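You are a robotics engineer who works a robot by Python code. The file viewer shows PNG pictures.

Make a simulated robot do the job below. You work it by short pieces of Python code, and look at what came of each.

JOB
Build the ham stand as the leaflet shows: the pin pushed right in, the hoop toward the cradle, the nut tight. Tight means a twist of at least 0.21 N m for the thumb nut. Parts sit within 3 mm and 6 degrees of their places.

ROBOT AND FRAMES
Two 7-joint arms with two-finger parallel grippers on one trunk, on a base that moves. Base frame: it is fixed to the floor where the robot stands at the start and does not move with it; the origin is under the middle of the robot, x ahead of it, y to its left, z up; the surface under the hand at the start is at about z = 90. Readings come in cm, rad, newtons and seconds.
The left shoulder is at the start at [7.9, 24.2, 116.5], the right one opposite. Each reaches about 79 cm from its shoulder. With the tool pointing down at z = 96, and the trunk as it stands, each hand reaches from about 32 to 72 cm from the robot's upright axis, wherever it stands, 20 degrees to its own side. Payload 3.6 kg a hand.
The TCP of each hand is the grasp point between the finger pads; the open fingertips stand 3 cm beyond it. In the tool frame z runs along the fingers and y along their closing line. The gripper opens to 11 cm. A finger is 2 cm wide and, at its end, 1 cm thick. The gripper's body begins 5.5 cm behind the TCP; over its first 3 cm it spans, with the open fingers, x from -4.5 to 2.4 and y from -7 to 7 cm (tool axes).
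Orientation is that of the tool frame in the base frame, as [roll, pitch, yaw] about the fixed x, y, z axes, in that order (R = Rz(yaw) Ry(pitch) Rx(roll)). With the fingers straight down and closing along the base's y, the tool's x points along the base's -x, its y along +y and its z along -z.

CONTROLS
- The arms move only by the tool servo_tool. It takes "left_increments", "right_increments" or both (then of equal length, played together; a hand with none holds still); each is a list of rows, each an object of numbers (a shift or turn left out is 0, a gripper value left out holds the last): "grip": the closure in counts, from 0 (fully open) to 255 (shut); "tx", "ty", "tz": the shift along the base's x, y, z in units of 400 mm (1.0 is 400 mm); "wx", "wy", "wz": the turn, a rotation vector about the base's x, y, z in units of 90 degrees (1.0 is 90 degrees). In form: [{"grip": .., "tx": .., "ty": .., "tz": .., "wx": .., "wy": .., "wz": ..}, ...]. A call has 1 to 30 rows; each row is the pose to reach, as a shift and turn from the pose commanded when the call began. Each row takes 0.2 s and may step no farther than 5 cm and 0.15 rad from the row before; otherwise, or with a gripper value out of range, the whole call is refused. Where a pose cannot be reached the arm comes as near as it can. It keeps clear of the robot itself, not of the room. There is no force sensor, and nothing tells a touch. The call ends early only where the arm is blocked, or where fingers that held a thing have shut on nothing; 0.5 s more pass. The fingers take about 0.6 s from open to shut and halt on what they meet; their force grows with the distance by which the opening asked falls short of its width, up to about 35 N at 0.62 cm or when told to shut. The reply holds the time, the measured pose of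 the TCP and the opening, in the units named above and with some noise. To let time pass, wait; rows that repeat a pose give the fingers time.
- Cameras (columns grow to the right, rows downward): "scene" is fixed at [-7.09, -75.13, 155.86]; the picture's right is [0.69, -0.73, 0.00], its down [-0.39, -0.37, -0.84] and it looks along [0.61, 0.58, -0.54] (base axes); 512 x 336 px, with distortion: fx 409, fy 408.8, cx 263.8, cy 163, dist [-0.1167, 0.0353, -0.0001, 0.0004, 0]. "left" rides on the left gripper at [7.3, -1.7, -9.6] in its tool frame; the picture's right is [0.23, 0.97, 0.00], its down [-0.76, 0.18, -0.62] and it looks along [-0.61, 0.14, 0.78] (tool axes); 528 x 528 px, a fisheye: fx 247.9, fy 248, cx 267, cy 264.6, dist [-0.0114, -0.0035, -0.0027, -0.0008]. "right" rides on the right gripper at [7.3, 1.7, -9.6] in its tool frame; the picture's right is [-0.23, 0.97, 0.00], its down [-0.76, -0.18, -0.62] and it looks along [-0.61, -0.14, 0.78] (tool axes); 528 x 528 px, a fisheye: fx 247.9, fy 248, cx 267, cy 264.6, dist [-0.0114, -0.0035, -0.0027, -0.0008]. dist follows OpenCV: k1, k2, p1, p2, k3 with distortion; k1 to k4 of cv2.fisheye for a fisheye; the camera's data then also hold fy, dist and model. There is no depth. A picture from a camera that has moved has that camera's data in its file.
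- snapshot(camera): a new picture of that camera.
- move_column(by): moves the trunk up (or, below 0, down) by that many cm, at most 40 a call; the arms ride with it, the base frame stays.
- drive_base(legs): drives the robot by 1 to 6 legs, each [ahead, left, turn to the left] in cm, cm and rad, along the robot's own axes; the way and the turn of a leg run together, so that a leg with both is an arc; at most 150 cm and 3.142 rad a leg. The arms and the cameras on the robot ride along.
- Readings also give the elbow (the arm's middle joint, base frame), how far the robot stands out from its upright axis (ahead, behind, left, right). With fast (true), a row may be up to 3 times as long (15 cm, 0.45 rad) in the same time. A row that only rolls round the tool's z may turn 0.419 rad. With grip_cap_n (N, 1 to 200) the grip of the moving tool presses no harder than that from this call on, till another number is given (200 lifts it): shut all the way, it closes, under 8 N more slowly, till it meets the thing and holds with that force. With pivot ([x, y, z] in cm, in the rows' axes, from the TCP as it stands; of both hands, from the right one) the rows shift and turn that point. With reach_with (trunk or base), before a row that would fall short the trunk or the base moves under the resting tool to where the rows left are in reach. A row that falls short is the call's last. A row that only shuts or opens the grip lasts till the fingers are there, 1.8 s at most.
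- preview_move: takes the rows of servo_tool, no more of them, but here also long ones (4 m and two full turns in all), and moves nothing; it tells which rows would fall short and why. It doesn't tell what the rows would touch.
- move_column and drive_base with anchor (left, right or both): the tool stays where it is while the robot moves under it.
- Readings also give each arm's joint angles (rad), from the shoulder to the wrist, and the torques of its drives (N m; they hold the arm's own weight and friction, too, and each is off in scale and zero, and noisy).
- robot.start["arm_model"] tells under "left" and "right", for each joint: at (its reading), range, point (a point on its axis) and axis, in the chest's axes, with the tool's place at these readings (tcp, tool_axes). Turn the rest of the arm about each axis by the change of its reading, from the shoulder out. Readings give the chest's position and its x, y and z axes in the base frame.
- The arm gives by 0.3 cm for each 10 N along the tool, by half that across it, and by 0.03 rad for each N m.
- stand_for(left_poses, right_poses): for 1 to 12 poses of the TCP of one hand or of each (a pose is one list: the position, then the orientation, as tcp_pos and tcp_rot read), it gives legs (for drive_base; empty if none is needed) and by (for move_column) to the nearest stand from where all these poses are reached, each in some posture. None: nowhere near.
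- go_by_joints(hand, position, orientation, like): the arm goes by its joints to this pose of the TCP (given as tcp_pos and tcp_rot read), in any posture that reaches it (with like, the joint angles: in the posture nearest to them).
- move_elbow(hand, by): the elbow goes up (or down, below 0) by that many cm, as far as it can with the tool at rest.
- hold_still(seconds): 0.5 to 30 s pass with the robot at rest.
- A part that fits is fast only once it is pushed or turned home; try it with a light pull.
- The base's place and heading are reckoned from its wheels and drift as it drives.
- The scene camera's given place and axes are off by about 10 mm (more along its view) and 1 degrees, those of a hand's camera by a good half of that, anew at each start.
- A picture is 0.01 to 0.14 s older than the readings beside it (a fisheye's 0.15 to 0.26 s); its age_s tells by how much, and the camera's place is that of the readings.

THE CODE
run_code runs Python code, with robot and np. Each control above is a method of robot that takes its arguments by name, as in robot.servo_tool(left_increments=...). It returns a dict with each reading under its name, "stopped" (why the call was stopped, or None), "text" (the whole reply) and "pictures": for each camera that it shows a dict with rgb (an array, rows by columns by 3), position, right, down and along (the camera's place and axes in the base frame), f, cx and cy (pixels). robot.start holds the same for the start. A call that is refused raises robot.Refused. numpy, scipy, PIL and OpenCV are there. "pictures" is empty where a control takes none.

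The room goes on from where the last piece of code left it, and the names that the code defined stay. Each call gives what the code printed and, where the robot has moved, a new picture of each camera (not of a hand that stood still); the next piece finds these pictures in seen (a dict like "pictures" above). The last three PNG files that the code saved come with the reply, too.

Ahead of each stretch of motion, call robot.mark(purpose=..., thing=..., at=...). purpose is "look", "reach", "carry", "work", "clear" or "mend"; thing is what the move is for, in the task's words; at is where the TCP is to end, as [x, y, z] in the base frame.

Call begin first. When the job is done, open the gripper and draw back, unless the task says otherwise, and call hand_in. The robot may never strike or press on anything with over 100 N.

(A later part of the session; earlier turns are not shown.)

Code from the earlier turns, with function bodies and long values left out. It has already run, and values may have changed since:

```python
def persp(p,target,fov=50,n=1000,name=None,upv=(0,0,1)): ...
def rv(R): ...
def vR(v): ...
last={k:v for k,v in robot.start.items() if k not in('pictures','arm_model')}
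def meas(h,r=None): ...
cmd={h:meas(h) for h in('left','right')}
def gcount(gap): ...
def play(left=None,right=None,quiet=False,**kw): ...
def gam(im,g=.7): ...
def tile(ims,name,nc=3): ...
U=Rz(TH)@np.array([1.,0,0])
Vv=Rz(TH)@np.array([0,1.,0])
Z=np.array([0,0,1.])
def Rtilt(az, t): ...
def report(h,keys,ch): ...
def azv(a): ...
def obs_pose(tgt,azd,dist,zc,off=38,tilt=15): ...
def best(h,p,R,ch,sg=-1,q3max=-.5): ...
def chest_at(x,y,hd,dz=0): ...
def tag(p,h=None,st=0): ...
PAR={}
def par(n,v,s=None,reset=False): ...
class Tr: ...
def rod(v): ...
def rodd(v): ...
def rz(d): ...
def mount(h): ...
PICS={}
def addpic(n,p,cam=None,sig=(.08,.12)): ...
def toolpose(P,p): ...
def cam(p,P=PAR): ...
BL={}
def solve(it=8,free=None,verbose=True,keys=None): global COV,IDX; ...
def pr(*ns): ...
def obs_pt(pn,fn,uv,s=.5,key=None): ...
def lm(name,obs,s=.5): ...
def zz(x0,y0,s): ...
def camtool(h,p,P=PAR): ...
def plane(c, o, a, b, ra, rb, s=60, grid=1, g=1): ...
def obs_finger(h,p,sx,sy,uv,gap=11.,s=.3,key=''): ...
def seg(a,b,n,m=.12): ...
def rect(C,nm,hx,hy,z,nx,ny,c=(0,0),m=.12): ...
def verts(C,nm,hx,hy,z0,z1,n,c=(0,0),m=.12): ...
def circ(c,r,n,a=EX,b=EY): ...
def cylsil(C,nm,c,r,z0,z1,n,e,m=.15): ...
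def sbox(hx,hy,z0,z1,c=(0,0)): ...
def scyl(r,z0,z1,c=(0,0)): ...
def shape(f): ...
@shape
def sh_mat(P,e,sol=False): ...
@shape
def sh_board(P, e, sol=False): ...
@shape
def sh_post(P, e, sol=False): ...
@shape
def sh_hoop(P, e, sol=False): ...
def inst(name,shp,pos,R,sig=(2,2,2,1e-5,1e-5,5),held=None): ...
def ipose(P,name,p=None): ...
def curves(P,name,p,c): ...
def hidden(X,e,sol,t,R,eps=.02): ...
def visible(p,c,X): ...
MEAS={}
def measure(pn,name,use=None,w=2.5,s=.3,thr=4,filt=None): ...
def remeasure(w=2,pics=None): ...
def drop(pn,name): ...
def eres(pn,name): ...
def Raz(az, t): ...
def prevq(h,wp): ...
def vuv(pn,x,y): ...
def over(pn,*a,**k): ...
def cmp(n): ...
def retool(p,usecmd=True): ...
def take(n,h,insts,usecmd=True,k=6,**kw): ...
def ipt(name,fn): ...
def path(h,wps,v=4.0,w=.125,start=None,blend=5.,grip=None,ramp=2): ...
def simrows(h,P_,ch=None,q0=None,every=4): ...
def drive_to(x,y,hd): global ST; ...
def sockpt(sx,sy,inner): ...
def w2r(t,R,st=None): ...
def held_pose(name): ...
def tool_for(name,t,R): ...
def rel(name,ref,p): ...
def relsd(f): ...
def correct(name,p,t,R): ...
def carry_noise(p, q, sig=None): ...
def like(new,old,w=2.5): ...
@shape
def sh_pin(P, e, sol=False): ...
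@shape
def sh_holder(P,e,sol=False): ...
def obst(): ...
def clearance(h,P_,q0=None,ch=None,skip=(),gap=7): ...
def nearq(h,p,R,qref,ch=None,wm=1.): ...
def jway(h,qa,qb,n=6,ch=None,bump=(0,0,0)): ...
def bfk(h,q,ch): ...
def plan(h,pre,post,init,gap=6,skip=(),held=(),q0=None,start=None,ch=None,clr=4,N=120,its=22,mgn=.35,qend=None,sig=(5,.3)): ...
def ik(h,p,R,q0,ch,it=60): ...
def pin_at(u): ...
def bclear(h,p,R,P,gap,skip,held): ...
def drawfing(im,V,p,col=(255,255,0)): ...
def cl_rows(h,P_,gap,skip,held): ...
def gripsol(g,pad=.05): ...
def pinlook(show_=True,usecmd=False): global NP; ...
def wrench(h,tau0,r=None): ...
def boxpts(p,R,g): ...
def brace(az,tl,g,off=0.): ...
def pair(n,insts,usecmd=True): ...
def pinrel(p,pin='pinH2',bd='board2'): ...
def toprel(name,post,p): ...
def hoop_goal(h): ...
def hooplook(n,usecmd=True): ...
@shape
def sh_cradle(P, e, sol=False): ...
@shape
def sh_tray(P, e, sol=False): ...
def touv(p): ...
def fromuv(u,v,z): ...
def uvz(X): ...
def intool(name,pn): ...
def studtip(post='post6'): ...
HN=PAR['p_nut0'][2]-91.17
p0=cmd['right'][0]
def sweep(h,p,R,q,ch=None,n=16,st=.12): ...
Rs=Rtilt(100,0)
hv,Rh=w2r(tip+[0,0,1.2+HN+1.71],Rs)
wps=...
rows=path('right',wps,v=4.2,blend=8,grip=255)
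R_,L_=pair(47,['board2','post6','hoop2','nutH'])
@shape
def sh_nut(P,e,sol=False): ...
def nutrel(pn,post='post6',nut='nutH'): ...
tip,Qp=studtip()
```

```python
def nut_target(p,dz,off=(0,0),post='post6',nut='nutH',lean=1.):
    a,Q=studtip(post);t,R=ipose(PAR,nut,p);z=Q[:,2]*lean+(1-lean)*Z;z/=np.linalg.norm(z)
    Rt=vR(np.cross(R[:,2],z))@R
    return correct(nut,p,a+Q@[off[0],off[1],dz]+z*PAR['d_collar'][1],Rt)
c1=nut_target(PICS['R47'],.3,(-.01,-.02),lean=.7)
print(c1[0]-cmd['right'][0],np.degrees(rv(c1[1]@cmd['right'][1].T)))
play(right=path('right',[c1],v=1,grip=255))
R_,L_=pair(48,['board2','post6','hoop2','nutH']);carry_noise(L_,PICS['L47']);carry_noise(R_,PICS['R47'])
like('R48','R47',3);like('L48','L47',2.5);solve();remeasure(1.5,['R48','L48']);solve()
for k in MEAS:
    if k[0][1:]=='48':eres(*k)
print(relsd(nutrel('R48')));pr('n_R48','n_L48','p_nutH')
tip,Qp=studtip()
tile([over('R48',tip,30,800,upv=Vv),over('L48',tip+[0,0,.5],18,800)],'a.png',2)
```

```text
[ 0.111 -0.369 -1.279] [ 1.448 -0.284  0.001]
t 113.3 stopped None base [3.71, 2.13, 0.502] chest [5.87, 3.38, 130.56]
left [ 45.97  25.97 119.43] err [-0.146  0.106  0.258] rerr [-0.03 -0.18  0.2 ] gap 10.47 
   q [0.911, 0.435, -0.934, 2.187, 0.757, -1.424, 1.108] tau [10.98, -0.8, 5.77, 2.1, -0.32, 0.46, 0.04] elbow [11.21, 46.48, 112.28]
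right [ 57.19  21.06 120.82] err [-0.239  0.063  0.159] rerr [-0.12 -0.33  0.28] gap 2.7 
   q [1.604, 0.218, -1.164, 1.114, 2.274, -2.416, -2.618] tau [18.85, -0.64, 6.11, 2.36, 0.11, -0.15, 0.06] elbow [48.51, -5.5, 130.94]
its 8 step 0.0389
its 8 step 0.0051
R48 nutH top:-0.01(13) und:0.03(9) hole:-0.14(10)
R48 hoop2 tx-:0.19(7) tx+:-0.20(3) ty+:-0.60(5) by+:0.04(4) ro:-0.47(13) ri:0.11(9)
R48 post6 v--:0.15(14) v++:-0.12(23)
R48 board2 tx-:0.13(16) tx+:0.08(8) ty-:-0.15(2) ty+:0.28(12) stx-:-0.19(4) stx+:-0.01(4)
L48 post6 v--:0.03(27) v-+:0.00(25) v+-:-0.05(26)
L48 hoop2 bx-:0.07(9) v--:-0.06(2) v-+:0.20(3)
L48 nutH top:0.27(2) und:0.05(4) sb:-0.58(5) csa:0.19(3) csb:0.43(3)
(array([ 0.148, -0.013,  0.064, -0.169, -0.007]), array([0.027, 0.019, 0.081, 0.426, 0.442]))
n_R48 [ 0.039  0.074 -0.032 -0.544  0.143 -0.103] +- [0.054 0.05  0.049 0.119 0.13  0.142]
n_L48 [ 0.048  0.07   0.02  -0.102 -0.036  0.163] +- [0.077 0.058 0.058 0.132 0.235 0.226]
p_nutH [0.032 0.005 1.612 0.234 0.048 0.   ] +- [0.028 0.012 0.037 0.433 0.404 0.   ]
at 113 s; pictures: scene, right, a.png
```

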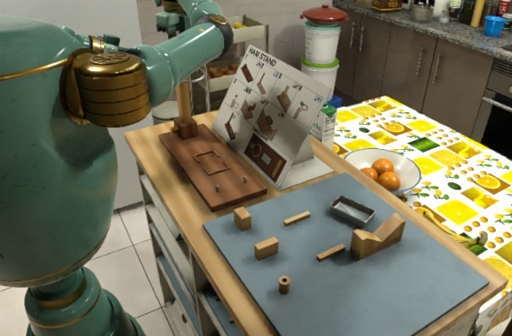

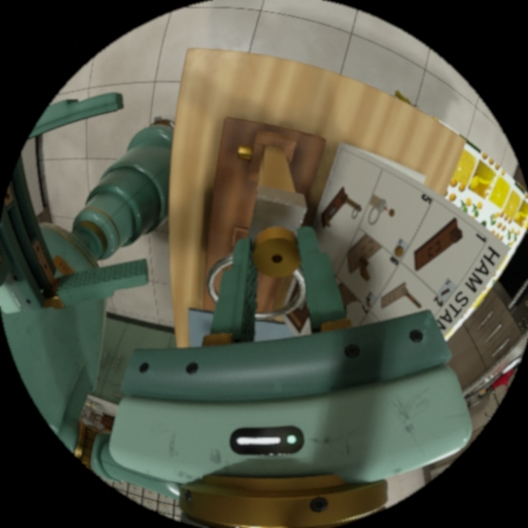

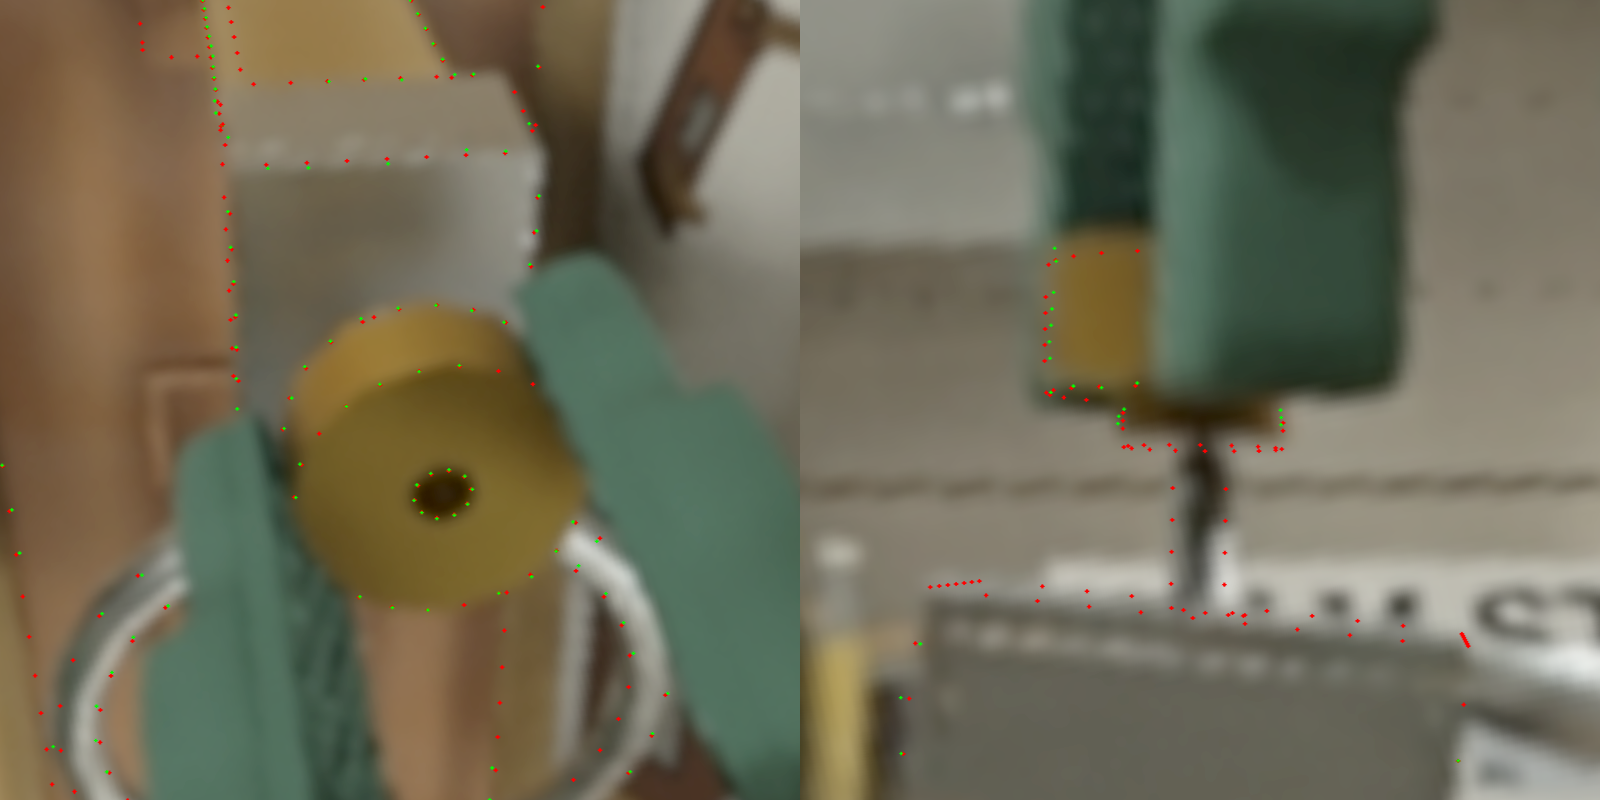

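```python
obs_pt('L48',ipt('nutH',lambda P:[0,0,-P['d_collar'][1]]),vuv('L48',1200-800,432),.4,key='nb')
for pn in('L47','L48'): del BL[(pn,'edge','nutH')];del MEAS[(pn,'nutH')]
for pn in('R47','R48'): measure(pn,'hoop2','tx|by\\+',w=1.5)
solve()
for pn in('L47','L48'): measure(pn,'nutH','top|cs|cb',w=1.5)
remeasure(1.5,['R47','R48','L47','L48']);solve()
for k in MEAS:
    if k[0][1:] in('47','48'):eres(*k)
print(relsd(nutrel('R47')));print(relsd(nutrel('R48')));pr('n_R47','n_R48','n_L47','n_L48','p_nutH','d_collar')
tip,Qp=studtip()
tile([over('R47',tip,26,640,upv=Vv),over('R48',tip,26,640,upv=Vv),over('L47',tip+[0,0,.5],12,640,draw=False),over('L48',tip+[0,0,.5],12,640,draw=False)],'a.png',2)
```

```text
its 5 step 0.0026
its 7 step 0.0021
R47 nutH top:0.15(13) und:-0.02(9) hole:-0.05(10)
R47 hoop2 tx-:-0.15(3) tx+:0.05(4) by+:-0.16(5)
R47 post6 v--:0.05(14) v++:-0.14(21)
R47 board2 tx-:0.02(21) tx+:-0.04(5) ty-:0.04(4) ty+:0.37(1) stx-:-0.24(3) stx+:-0.06(5)
L47 post6 v--:0.08(27) v-+:-0.03(25) v+-:-0.09(26)
L47 hoop2 bx-:0.16(9) v--:-0.04(2) v-+:0.38(3)
R48 nutH top:0.09(13) und:-0.12(9) hole:-0.14(10)
R48 hoop2 tx-:0.31(7) tx+:-0.36(3) by+:-0.17(4)
R48 post6 v--:0.18(14) v++:-0.11(23)
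R48 board2 tx-:0.02(15) tx+:-0.02(8) ty-:-0.07(2) ty+:0.17(12) stx-:-0.09(4) stx+:0.00(4)
L48 post6 v--:0.02(27) v-+:-0.01(25) v+-:-0.06(26)
L48 hoop2 bx-:0.09(9) v--:-0.05(2) v-+:0.15(3)
L47 nutH top:0.11(4) csa:-0.01(3) csb:0.27(1) cb:-0.38(14)
L48 nutH top:-0.46(2) csa:0.07(2) csb:-0.04(3) cb:-0.21(16)
(array([-0.197,  0.27 ,  1.605, -1.453, -0.186]), array([0.03 , 0.022, 0.06 , 0.441, 0.465]))
(array([ 0.145,  0.005,  0.178, -0.031, -0.234]), array([0.028, 0.02 , 0.063, 0.444, 0.464]))
n_R47 [-0.096  0.039  0.131 -0.342  0.065 -0.42 ] +- [0.055 0.051 0.051 0.111 0.128 0.159]
n_R48 [ 0.027  0.082  0.031 -0.443  0.104  0.066] +- [0.055 0.051 0.051 0.12  0.132 0.157]
n_L47 [ 0.106  0.038  0.019 -0.07   0.002  0.181] +- [0.076 0.058 0.058 0.133 0.233 0.229]
n_L48 [ 0.076  0.062  0.022 -0.067  0.038  0.167] +- [0.078 0.058 0.059 0.136 0.233 0.227]
p_nutH [0.034 0.004 1.611 0.009 0.004 0.   ] +- [0.029 0.012 0.039 0.452 0.419 0.   ]
d_collar [0.738 1.632] +- [0.012 0.023]
at 113 s; pictures: a.png
```

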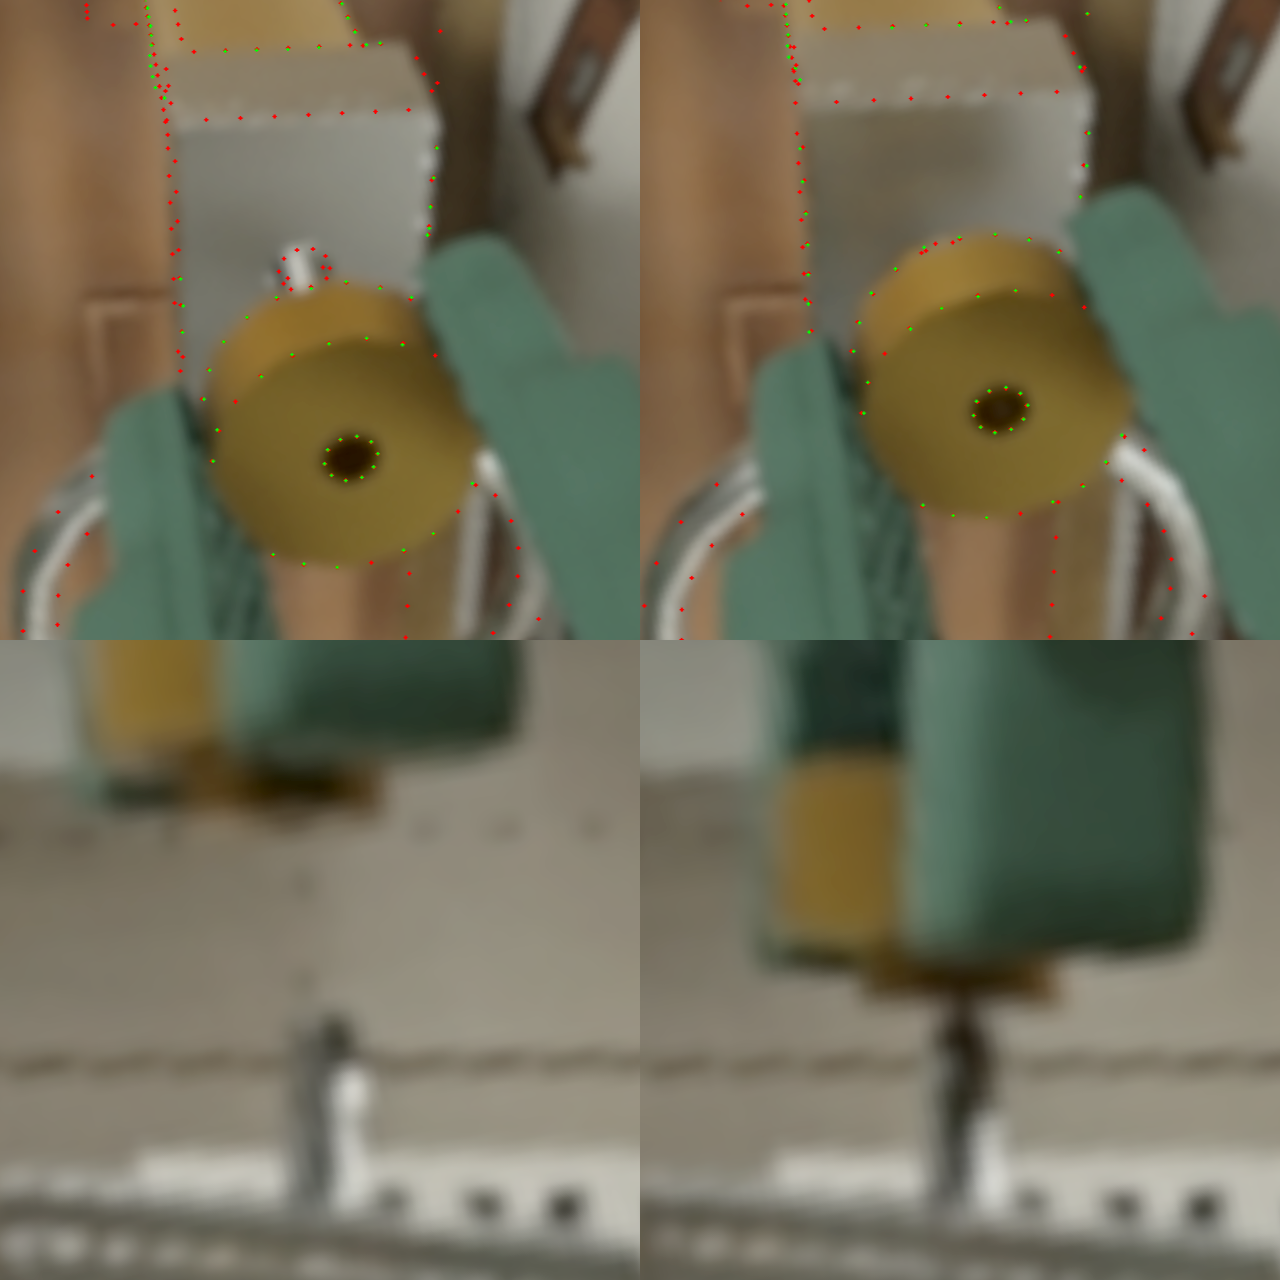

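```python
def taus(h='right',n=8):
    T=[];Pp=[]
    for i in range(n):
        r=robot.snapshot(camera='scene')
        if h+'_joint torques' not in r: return None
        T.append(r[h+'_joint torques'])
    return np.mean(T,0),np.std(T,0)
print(taus())
tau0=np.array(last['right_joint torques'])
c2=nut_target(PICS['R48'],-.45,(.06,0),lean=1)
c2=(c2[0],cmd['right'][1]);print(c2[0]-cmd['right'][0])
mid=c2[0].copy();mid[2]=cmd['right'][0][2]-.12
play(right=[(mid,c2[1],255),((mid+c2[0])/2,c2[1],255),(c2[0],c2[1],255)])
print(wrench('right',tau0))
R_,L_=pair(49,['board2','post6','hoop2','nutH']);carry_noise(L_,PICS['L48']);carry_noise(R_,PICS['R48'])
tile([over('R49',tip,30,800,upv=Vv),over('L49',tip+[0,0,.5],18,800)],'a.png',2)
```

```text
None
[-0.068  0.025 -0.628]
t 114.2 stopped None base [3.71, 2.13, 0.502] chest [5.88, 3.39, 130.56]
left [ 45.98  25.97 119.42] err [-0.136  0.106  0.248] rerr [-0.03 -0.18  0.2 ] gap 10.47 
   q [0.911, 0.435, -0.934, 2.187, 0.757, -1.424, 1.108] tau [11.25, -0.37, 5.99, 2.32, -0.35, 0.46, 0.07] elbow [11.21, 46.48, 112.28]
right [ 57.25  21.03 120.21] err [-0.112  0.008  0.177] rerr [-0.13 -0.28  0.28] gap 2.7 
   q [1.587, 0.223, -1.162, 1.131, 2.258, -2.405, -2.618] tau [19.12, -0.26, 6.23, 2.88, 0.0, -0.09, 0.07] elbow [48.63, -5.65, 130.33]
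[0.505 0.596 0.498]
at 114 s; pictures: scene, right, a.png
```

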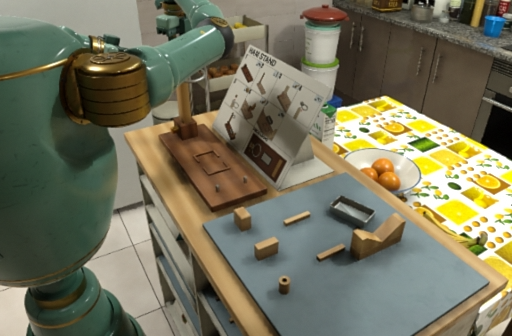

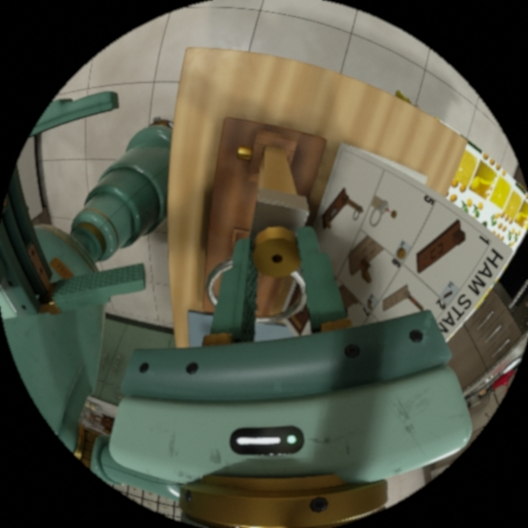

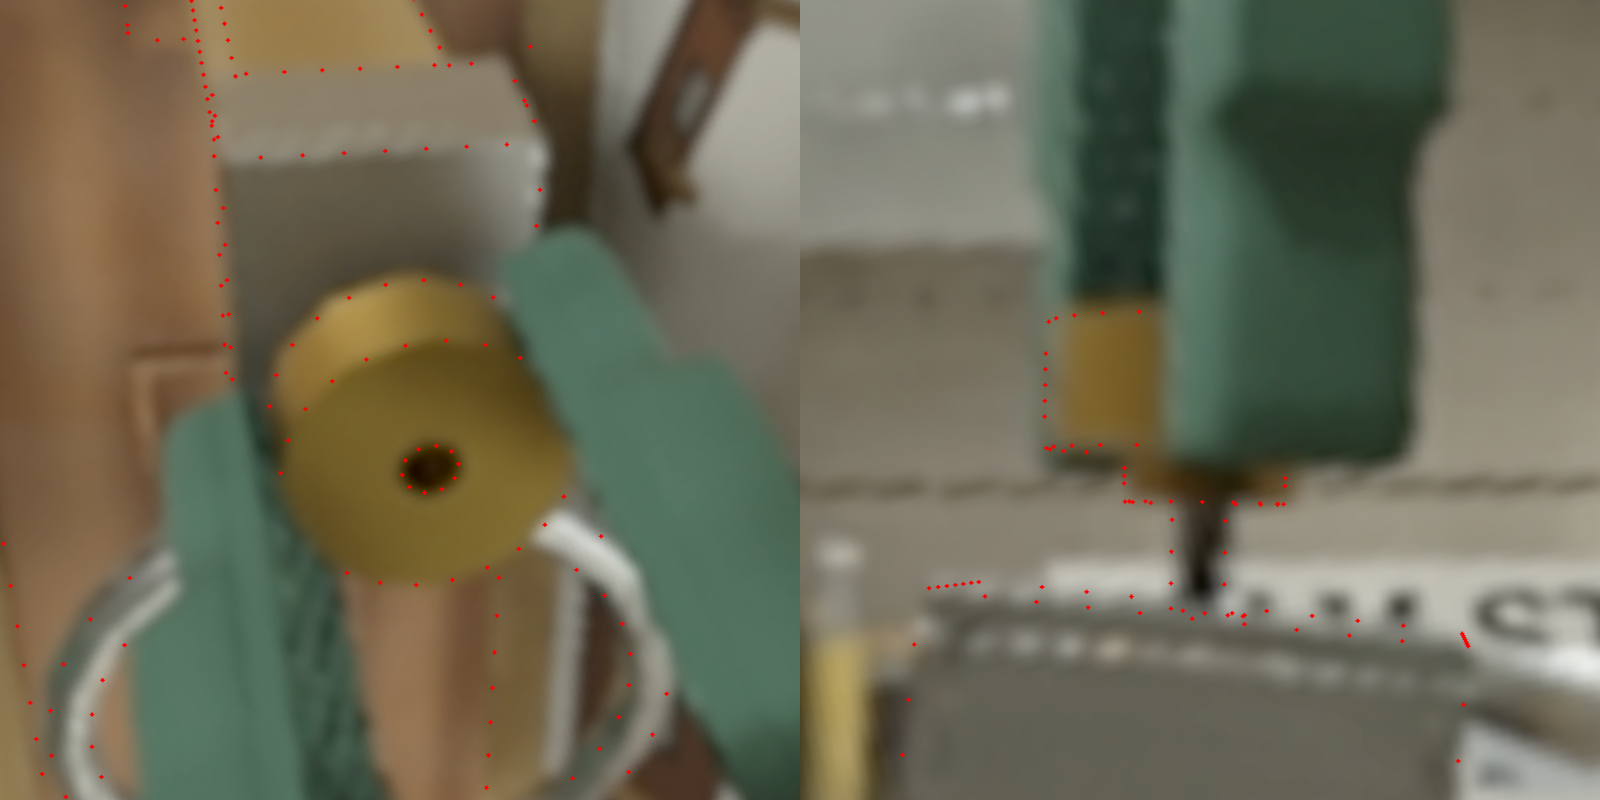

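```python
like('R49','R48',2);like('L49','L48',2);solve(4);remeasure(1.5,['R49','L49']);solve(4)
print(relsd(nutrel('R49')))
ax=cmd['right'][1][:,2].copy()
tau0=(tau0+np.array(last['right_joint torques']))/2
e=nutrel('R49')()
p1=cmd['right'][0]+.35*ax-.6*(e[0]*U+e[1]*Vv)
play(right=[(p1,cmd['right'][1],255)])
print(wrench('right',tau0))
R_,L_=pair(50,['board2','post6','hoop2','nutH']);carry_noise(L_,PICS['L49']);carry_noise(R_,PICS['R49'])
tile([over('R50',tip,30,800,upv=Vv),over('L50',tip+[0,0,.5],18,800)],'a.png',2)
```

```text
its 4 step 0.0145
its 4 step 0.0016
(array([ 0.065, -0.085, -0.423,  0.   , -0.148]), array([0.025, 0.019, 0.063, 0.411, 0.43 ]))
t 114.7 stopped None base [3.71, 2.13, 0.502] chest [5.88, 3.4, 130.56]
left [ 45.98  25.98 119.42] err [-0.136  0.116  0.248] rerr [-0.03 -0.18  0.2 ] gap 10.47 
   q [0.911, 0.435, -0.934, 2.187, 0.757, -1.426, 1.108] tau [11.03, -0.34, 5.92, 2.47, -0.34, 0.47, 0.05] elbow [11.21, 46.48, 112.28]
right [ 57.09  21.   119.85] err [-0.25  -0.091  0.167] rerr [-0.13 -0.28  0.28] gap 2.7 
   q [1.581, 0.22, -1.161, 1.129, 2.248, -2.402, -2.623] tau [18.88, -0.99, 6.18, 2.98, -0.04, -0.02, 0.1] elbow [48.4, -5.64, 130.18]
[ 0.642  1.508 -0.396]
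at 115 s; pictures: scene, a.png
```

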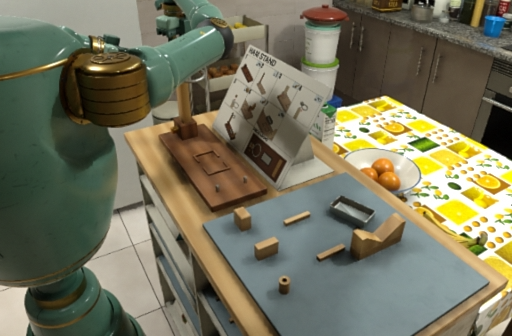

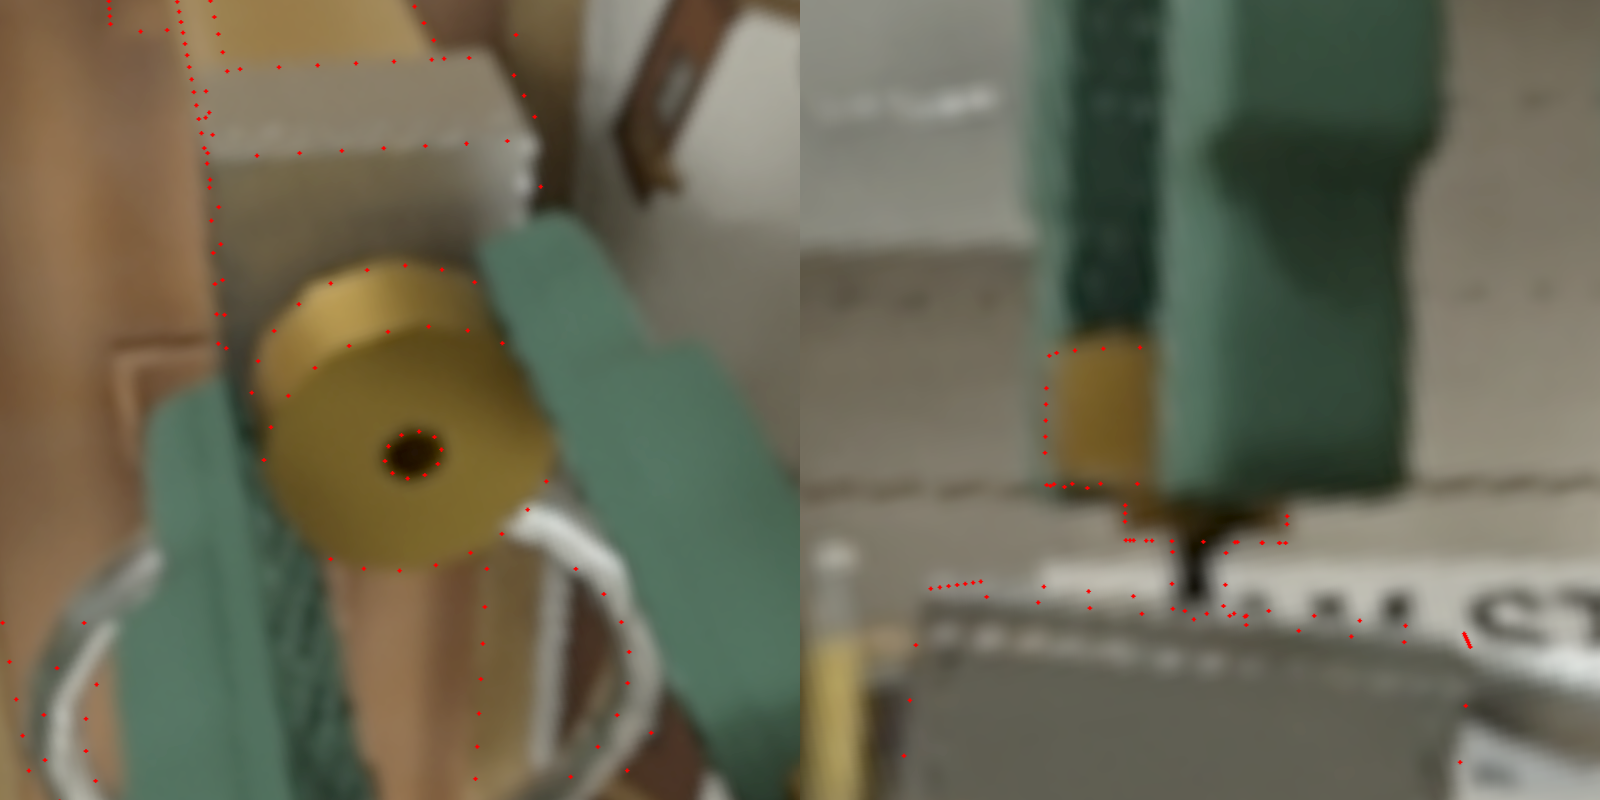

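```python
tau0=(2*tau0+np.array(last['right_joint torques']))/3
for st_ in(.35,.25,.2):
    p1=cmd['right'][0]+st_*ax
    play(right=[(p1,cmd['right'][1],255)],quiet=True)
    F=wrench('right',tau0);print(meas('right')[0],meas('right')[0]-cmd['right'][0],F,last['right_joint torques'])
    if F[2]<-3 or last['stopped']: break
R_,L_=pair(51,['board2','post6','hoop2','nutH']);carry_noise(L_,PICS['L49']);carry_noise(R_,PICS['R49'])
tile([over('R51',tip,30,800,upv=Vv),over('L51',tip+[0,0,.5],18,800)],'a.png',2)
```

```text
[ 57.24  21.1  119.68] [-0.102 -0.     0.347] [ 0.154  0.063 -1.704] [18.45, -0.96, 5.36, 2.62, -0.01, -0.13, 0.04]
[ 57.19  21.13 119.67] [-0.154  0.023  0.587] [-0.383 -0.812 -7.241] [15.33, -0.25, 3.93, 2.44, 0.06, -0.15, 0.1]
at 116 s; pictures: scene, a.png
```

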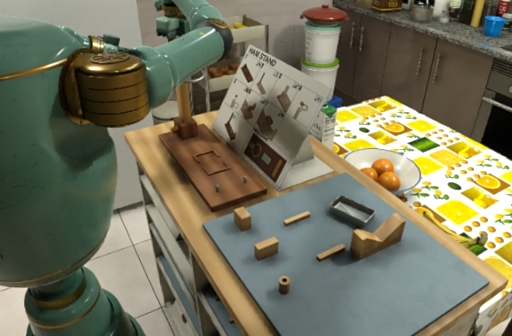

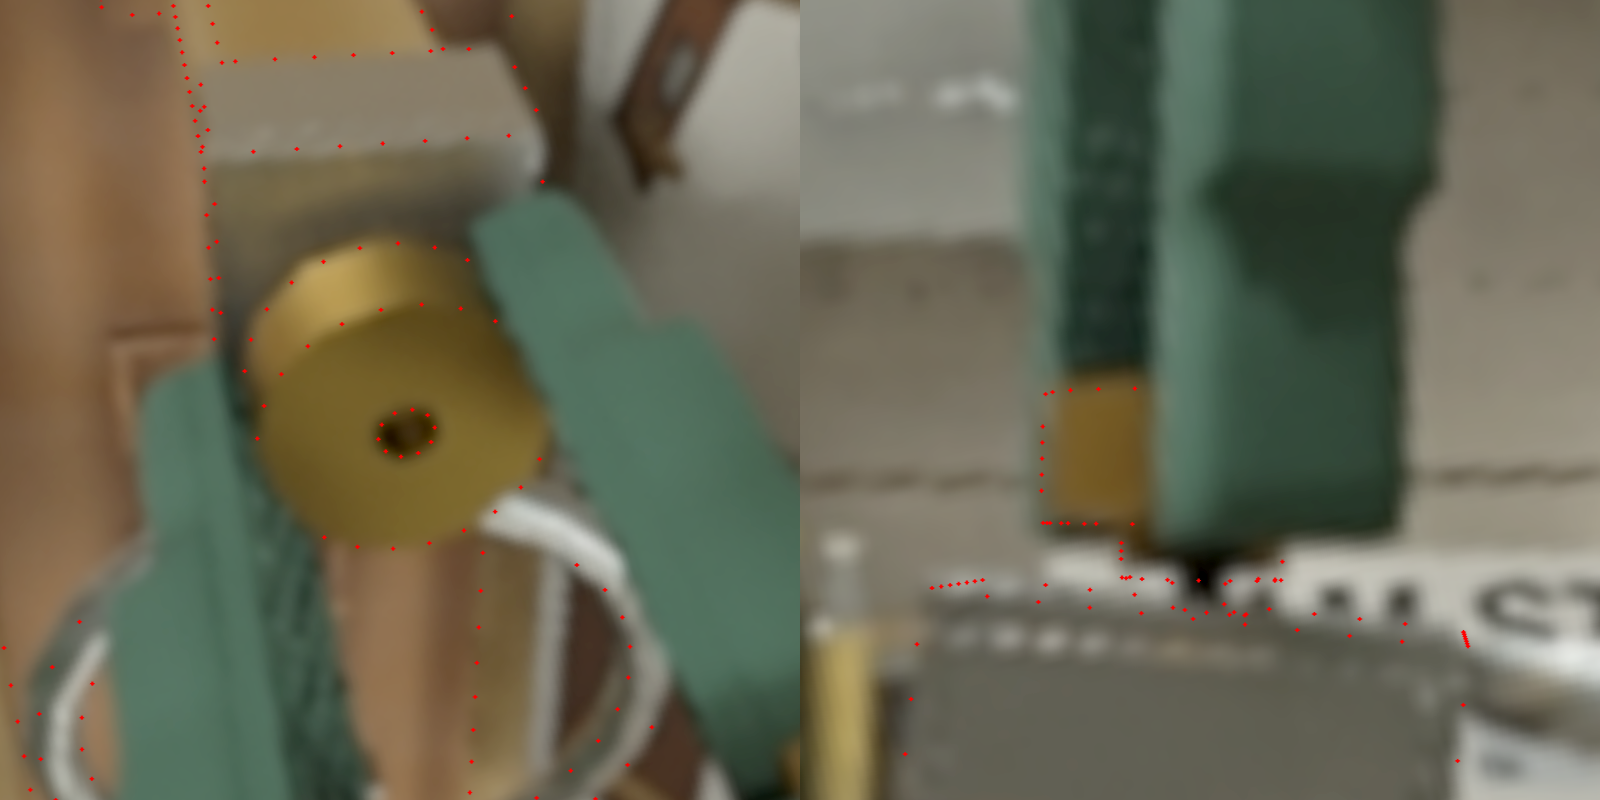

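```python
robot.mark(purpose='work',thing='thumb nut',at=(meas('right')[0]-[0,0,.5]).round(1).tolist())
def roll(ang,dz=0,grip=255,step=.4,start=None):
    p,R=start or cmd['right'];n=int(np.ceil(abs(ang)/step))
    return [(p+ax*dz*(i+1)/n,vR(ax*ang*(i+1)/n)@R,grip) for i in range(n)]
LOG=[]
def rep():
    p,R=meas('right');F=wrench('right',tau0);re_=rv(R@cmd['right'][1].T)
    LOG.append((last['t'],p,last['right_joint angles'],last['right_joint torques']))
    print('t',last['t'],p,'err',(p-cmd['right'][0]).round(2),'rollerr %.3f'%(re_@ax),'F',F.round(1),'gap',last['right_finger_gap'],'\n   q',last['right_joint angles'],'tau',last['right_joint torques'],last['right_elbow'],last['stopped'])
play(right=roll(2.0),grip_cap_n=13,quiet=True);rep()
R_,L_=pair(52,['board2','post6','hoop2','nutH']);carry_noise(L_,PICS['L49']);carry_noise(R_,PICS['R49'])
tile([over('R52',tip,40,800,upv=Vv),over('L52',tip+[0,0,.5],18,800)],'a.png',2)
```

```text
t 117.2 [ 57.18  21.19 119.5 ] err [-0.16  0.08  0.42] rollerr -0.006 F [ 0.1  0.  -5.6] gap 2.72 
   q [1.782, 0.264, -1.559, 1.124, 2.353, -2.023, -0.853] tau [15.91, -1.0, 4.6, 0.91, 0.19, -0.13, 0.14] [48.24, -6.99, 135.16] None
at 117 s; pictures: scene, right, a.png
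```

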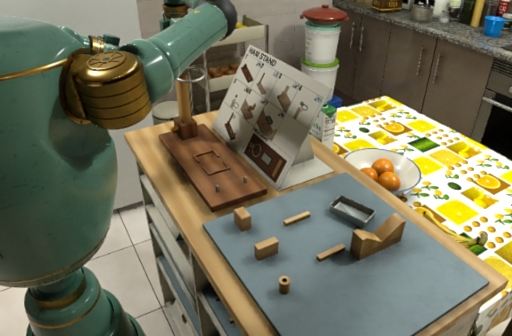

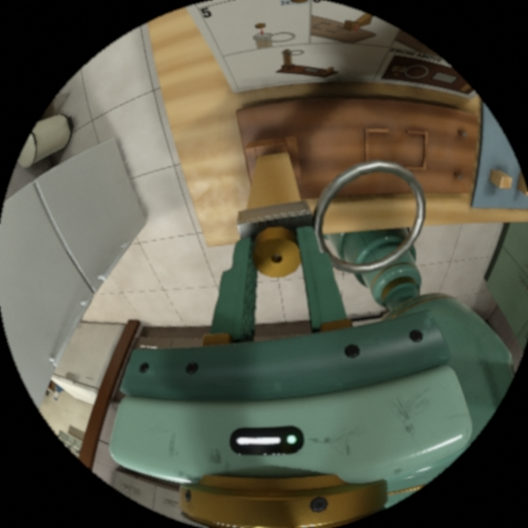

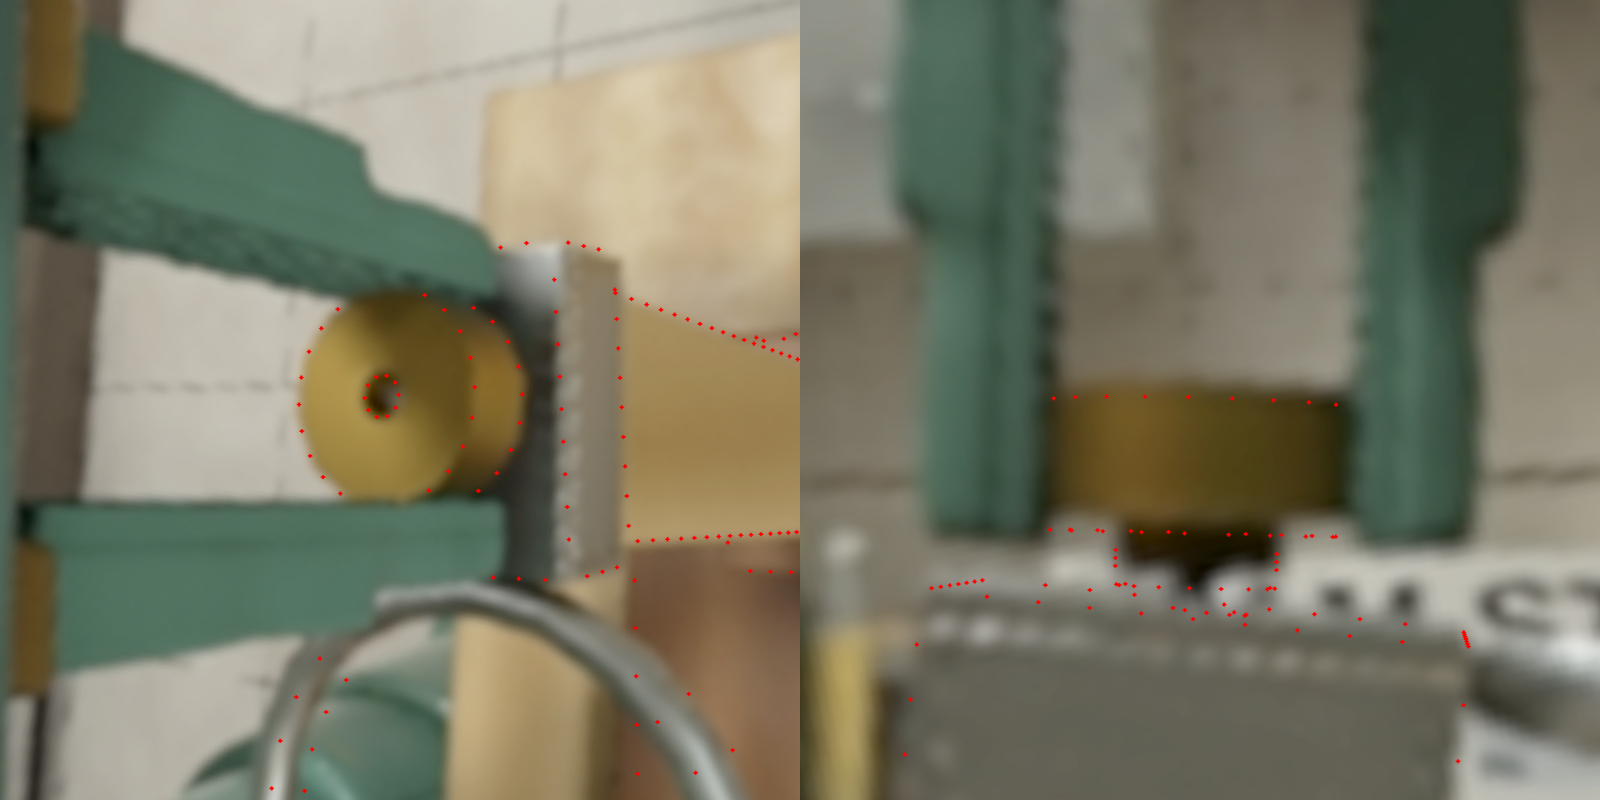

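```python
rows=roll(3.7,step=.415)
txt=prevq('right',rows);print(txt)
if 'every row' in txt:
    play(right=rows,quiet=True);rep()
    R_,L_=pair(53,['board2','post6','hoop2','nutH']);carry_noise(L_,PICS['L49']);carry_noise(R_,PICS['R49'])
    tile([over('R53',tip,40,800,upv=Vv),over('L53',tip+[0,0,.5],18,800)],'a.png',2)
```

```text
right hand would fall short: row 8, 9 (row 8: joint 6, 7 at its end (1 is at the shoulder); short by 0.2 cm and 0.297 rad; another posture of the arm reaches the last pose; with reach_with the robot looks for a place from which the rows are in reach)
at 117 s; pictures: scene
```

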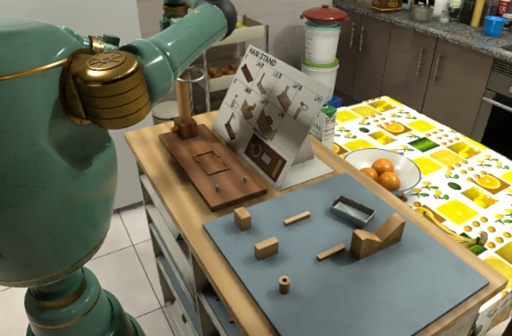

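```python
def rows_for(h,poses):
    p0,Q0=cmd[h];out=[];wp=np.zeros(3)
    for ps in poses:
        p,R=ps[0],ps[1]
        d=(np.array(p)-p0)/40;w=rv(R@Q0.T);n=np.linalg.norm(w)
        if n>1e-6: w=min([w+k*2*np.pi*w/n for k in(-1,0,1)],key=lambda x:np.linalg.norm(x-wp))
        wp=w;w=w/(np.pi/2)
        row=dict(tx=float(d[0]),ty=float(d[1]),tz=float(d[2]),wx=float(w[0]),wy=float(w[1]),wz=float(w[2]))
        if len(ps)>2 and ps[2] is not None: row['grip']=float(ps[2])
        out.append(row)
    return out
print([round(r['wz'],2) for r in rows_for('right',rows)])
txt=prevq('right',rows);print(txt)
if 'every row' in txt:
    play(right=rows,quiet=True);rep()
    R_,L_=pair(53,['board2','post6','hoop2','nutH']);carry_noise(L_,PICS['L49']);carry_noise(R_,PICS['R49'])
    tile([over('R53',tip,40,800,upv=Vv),over('L53',tip+[0,0,.5],18,800)],'a.png',2)
```

```text
[-0.26, -0.52, -0.78, -1.05, -1.31, -1.57, -1.83, -2.09, -2.35]
every row is in reach
t 119.5 [ 57.29  21.14 119.47] err [-0.05  0.03  0.39] rollerr -0.001 F [ 2.8  1.4 -2.7] gap 2.72 
   q [2.054, 0.197, -2.087, 1.131, 2.621, -1.634, 2.574] tau [16.54, 0.2, 4.59, -1.18, 0.08, -0.01, 0.13] [46.3, -6.06, 141.94] None
at 119 s; pictures: scene, right, a.png
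```

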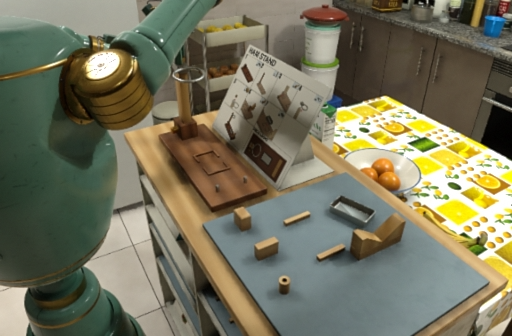

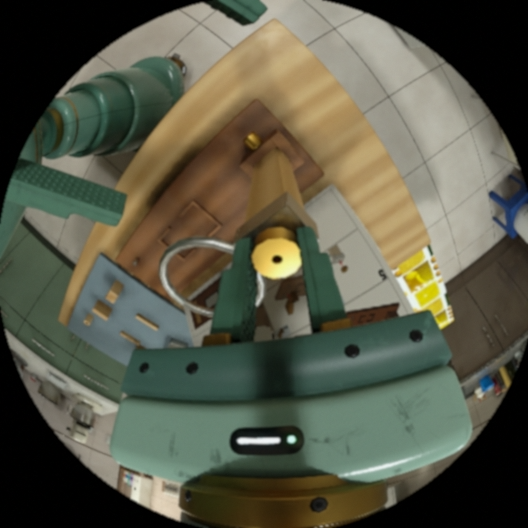

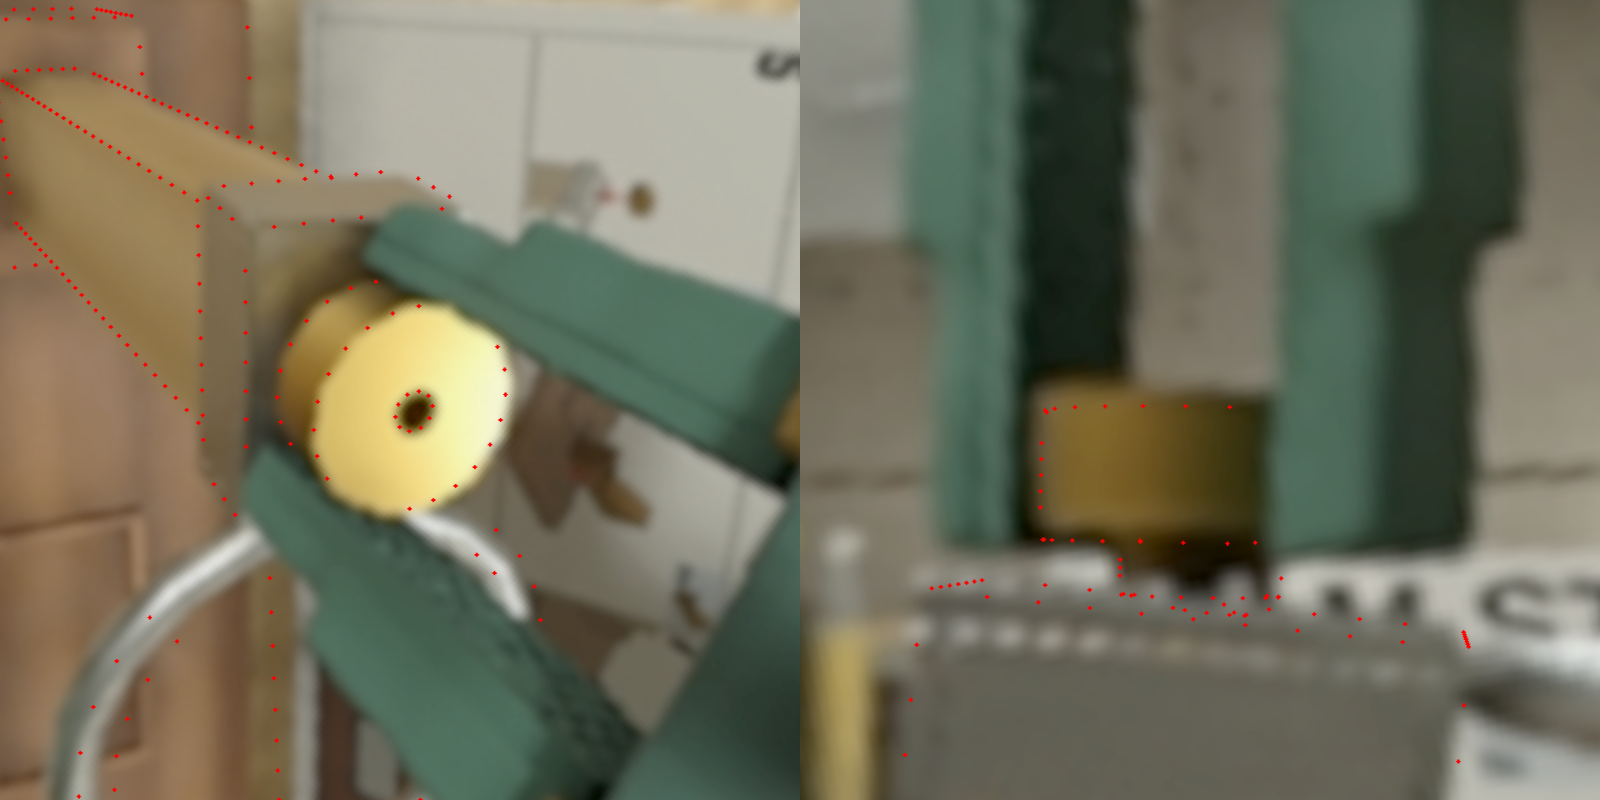

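```python
pr('d_ring')
G_OP=gcount(4.0)
def stroke(back,fwd,up=0.,dz=.1,cap=13):
    p,R=cmd['right'];p=p-ax*up
    r1=[(p,R,G_OP)]+roll(-back,0,G_OP,.415,start=(p,R))
    txt=prevq('right',r1)
    if 'every row' not in txt: print(txt);return False
    play(right=r1+[r1[-1][:2]+(255,)],grip_cap_n=cap,quiet=True);rep()
    if last['stopped']: return False
    r2=roll(fwd,dz,255,.415)
    txt=prevq('right',r2)
    if 'every row' not in txt: print(txt);return False
    try: play(right=r2,quiet=True)
    except robot.Refused as e:
        print(e);play(right=roll(fwd,0,255,.415),quiet=True)
    rep();return True
ok=stroke(5.3,5.38,up=.2,dz=.1)
R_,L_=pair(54,['board2','post6','hoop2','nutH']);carry_noise(L_,PICS['L49']);carry_noise(R_,PICS['R49'])
tile([over('R54',tip,40,800,upv=Vv),over('L54',tip+[0,0,.5],18,800)],'a.png',2)
```

```text
d_ring [ 6.91  -0.276  4.126  0.276] +- [0.012 0.02  0.009 0.003]
t 124.3 [ 57.26  21.21 119.43] err [-0.08  0.11  0.15] rollerr -0.002 F [-0.7 -0.9 -1.8] gap 2.9 
   q [1.524, 0.192, -1.061, 1.119, 2.222, -2.499, -2.173] tau [18.0, -0.4, 5.25, 3.19, 0.07, -0.13, 0.11] [48.19, -5.02, 128.45] None
t 127.4 [ 57.09  21.27 119.5 ] err [-0.25  0.17  0.32] rollerr 0.003 F [ 2.5 -0.2 -0. ] gap 2.86 
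   q [2.033, 0.204, -2.053, 1.131, 2.595, -1.656, 2.681] tau [17.88, 0.13, 4.84, -1.74, 0.05, -0.31, 0.11] [46.33, -6.37, 141.5] None
at 127 s; pictures: scene, right, a.png
```

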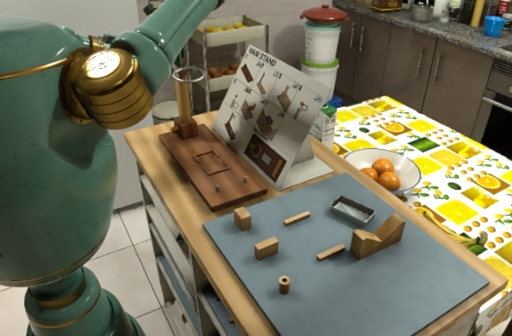

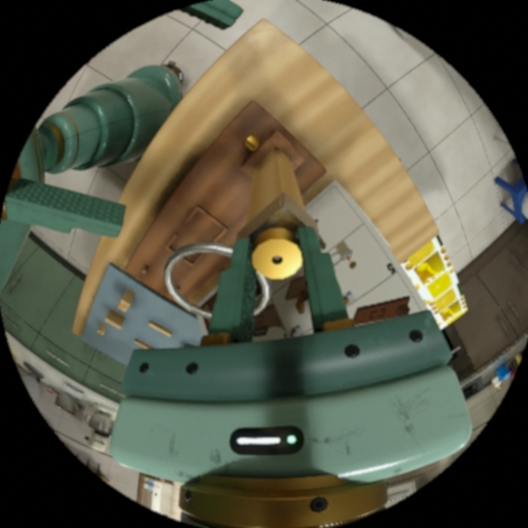

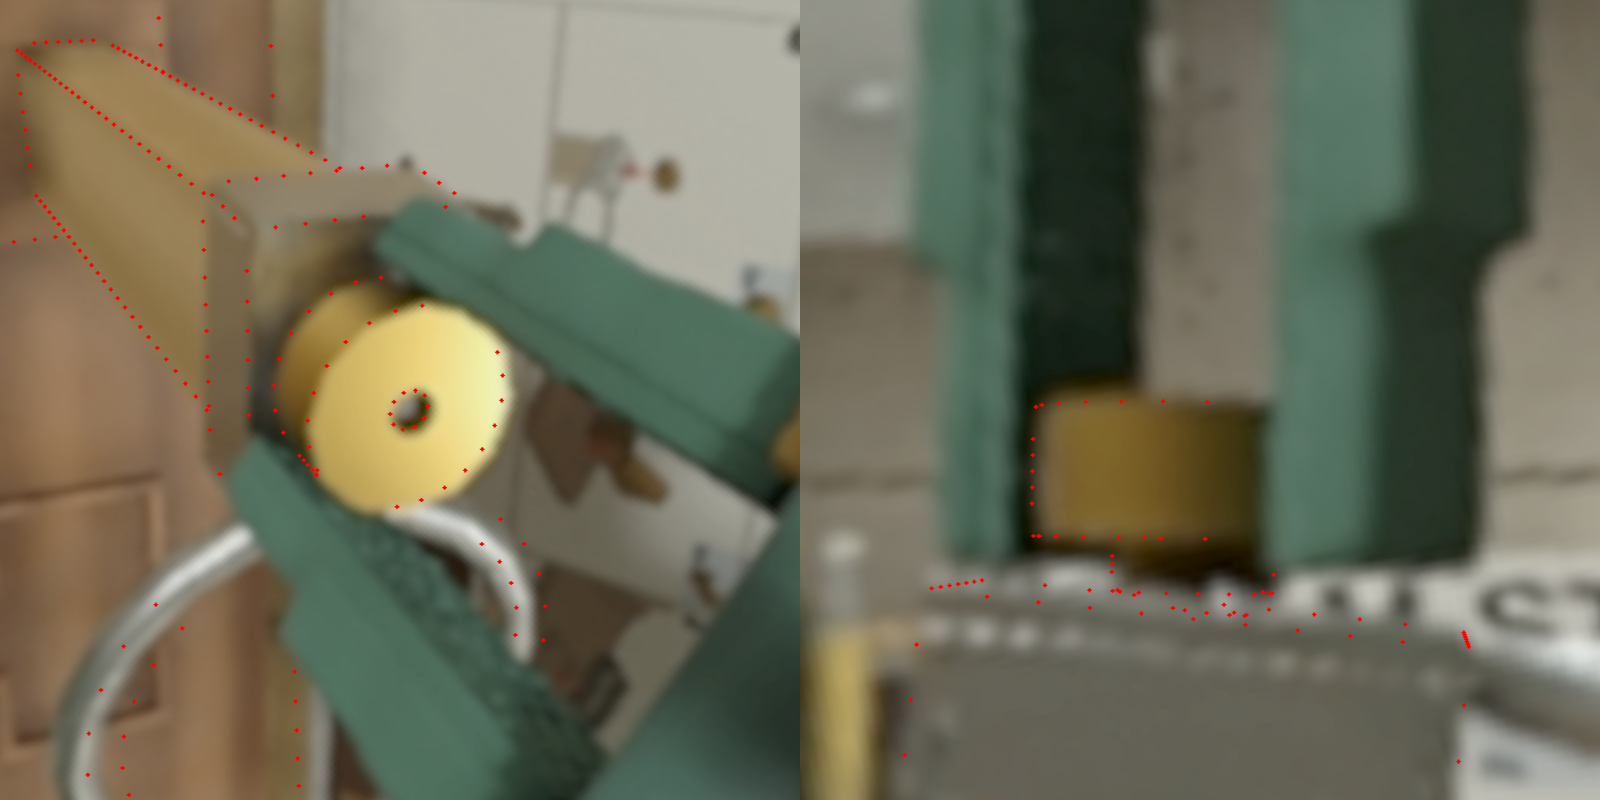

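```python
def roll(ang,dz=0,grip=255,step=.418,start=None):
    p,R=start or cmd['right'];n=int(np.ceil(abs(ang)/.418))
    return [(p+ax*dz*(i+1)/n,vR(ax*ang*(i+1)/n)@R,grip) for i in range(n)]
def side(n):
    p=PICS[n];c=dict(cam(PICS['L49']));c['rgb']=p['rgb']
    return persp(c,tip+[0,0,-1.2]-1.5*Vv,26,640)['rgb'][120:520]
ok=stroke(5.85,5.85,up=.0,dz=.08)
R_,L_=pair(55,['board2','post6','hoop2','nutH']);carry_noise(L_,PICS['L49']);carry_noise(R_,PICS['R49'])
tile([gam(side(n),.7) for n in('L51','L53','L54','L55')],'a.png',2)
```

```text
t 132.5 [ 57.26  21.21 119.22] err [-0.08  0.11  0.04] rollerr -0.005 F [-1.1 -1.5 -0.9] gap 2.86 
   q [1.496, 0.182, -1.011, 1.124, 2.217, -2.553, -2.613] tau [18.52, -0.44, 5.05, 3.74, 0.1, -0.15, 0.1] [48.11, -4.82, 127.75] None
t 136.4 [ 57.1   21.18 119.09] err [-0.24  0.07 -0.01] rollerr 0.000 F [2.7 0.6 2.7] gap 2.74 
   q [2.063, 0.188, -2.115, 1.133, 2.635, -1.611, 2.641] tau [18.84, 0.42, 5.72, -2.46, 0.1, -0.18, 0.06] [46.15, -6.01, 142.14] None
at 136 s; pictures: scene, a.png
```

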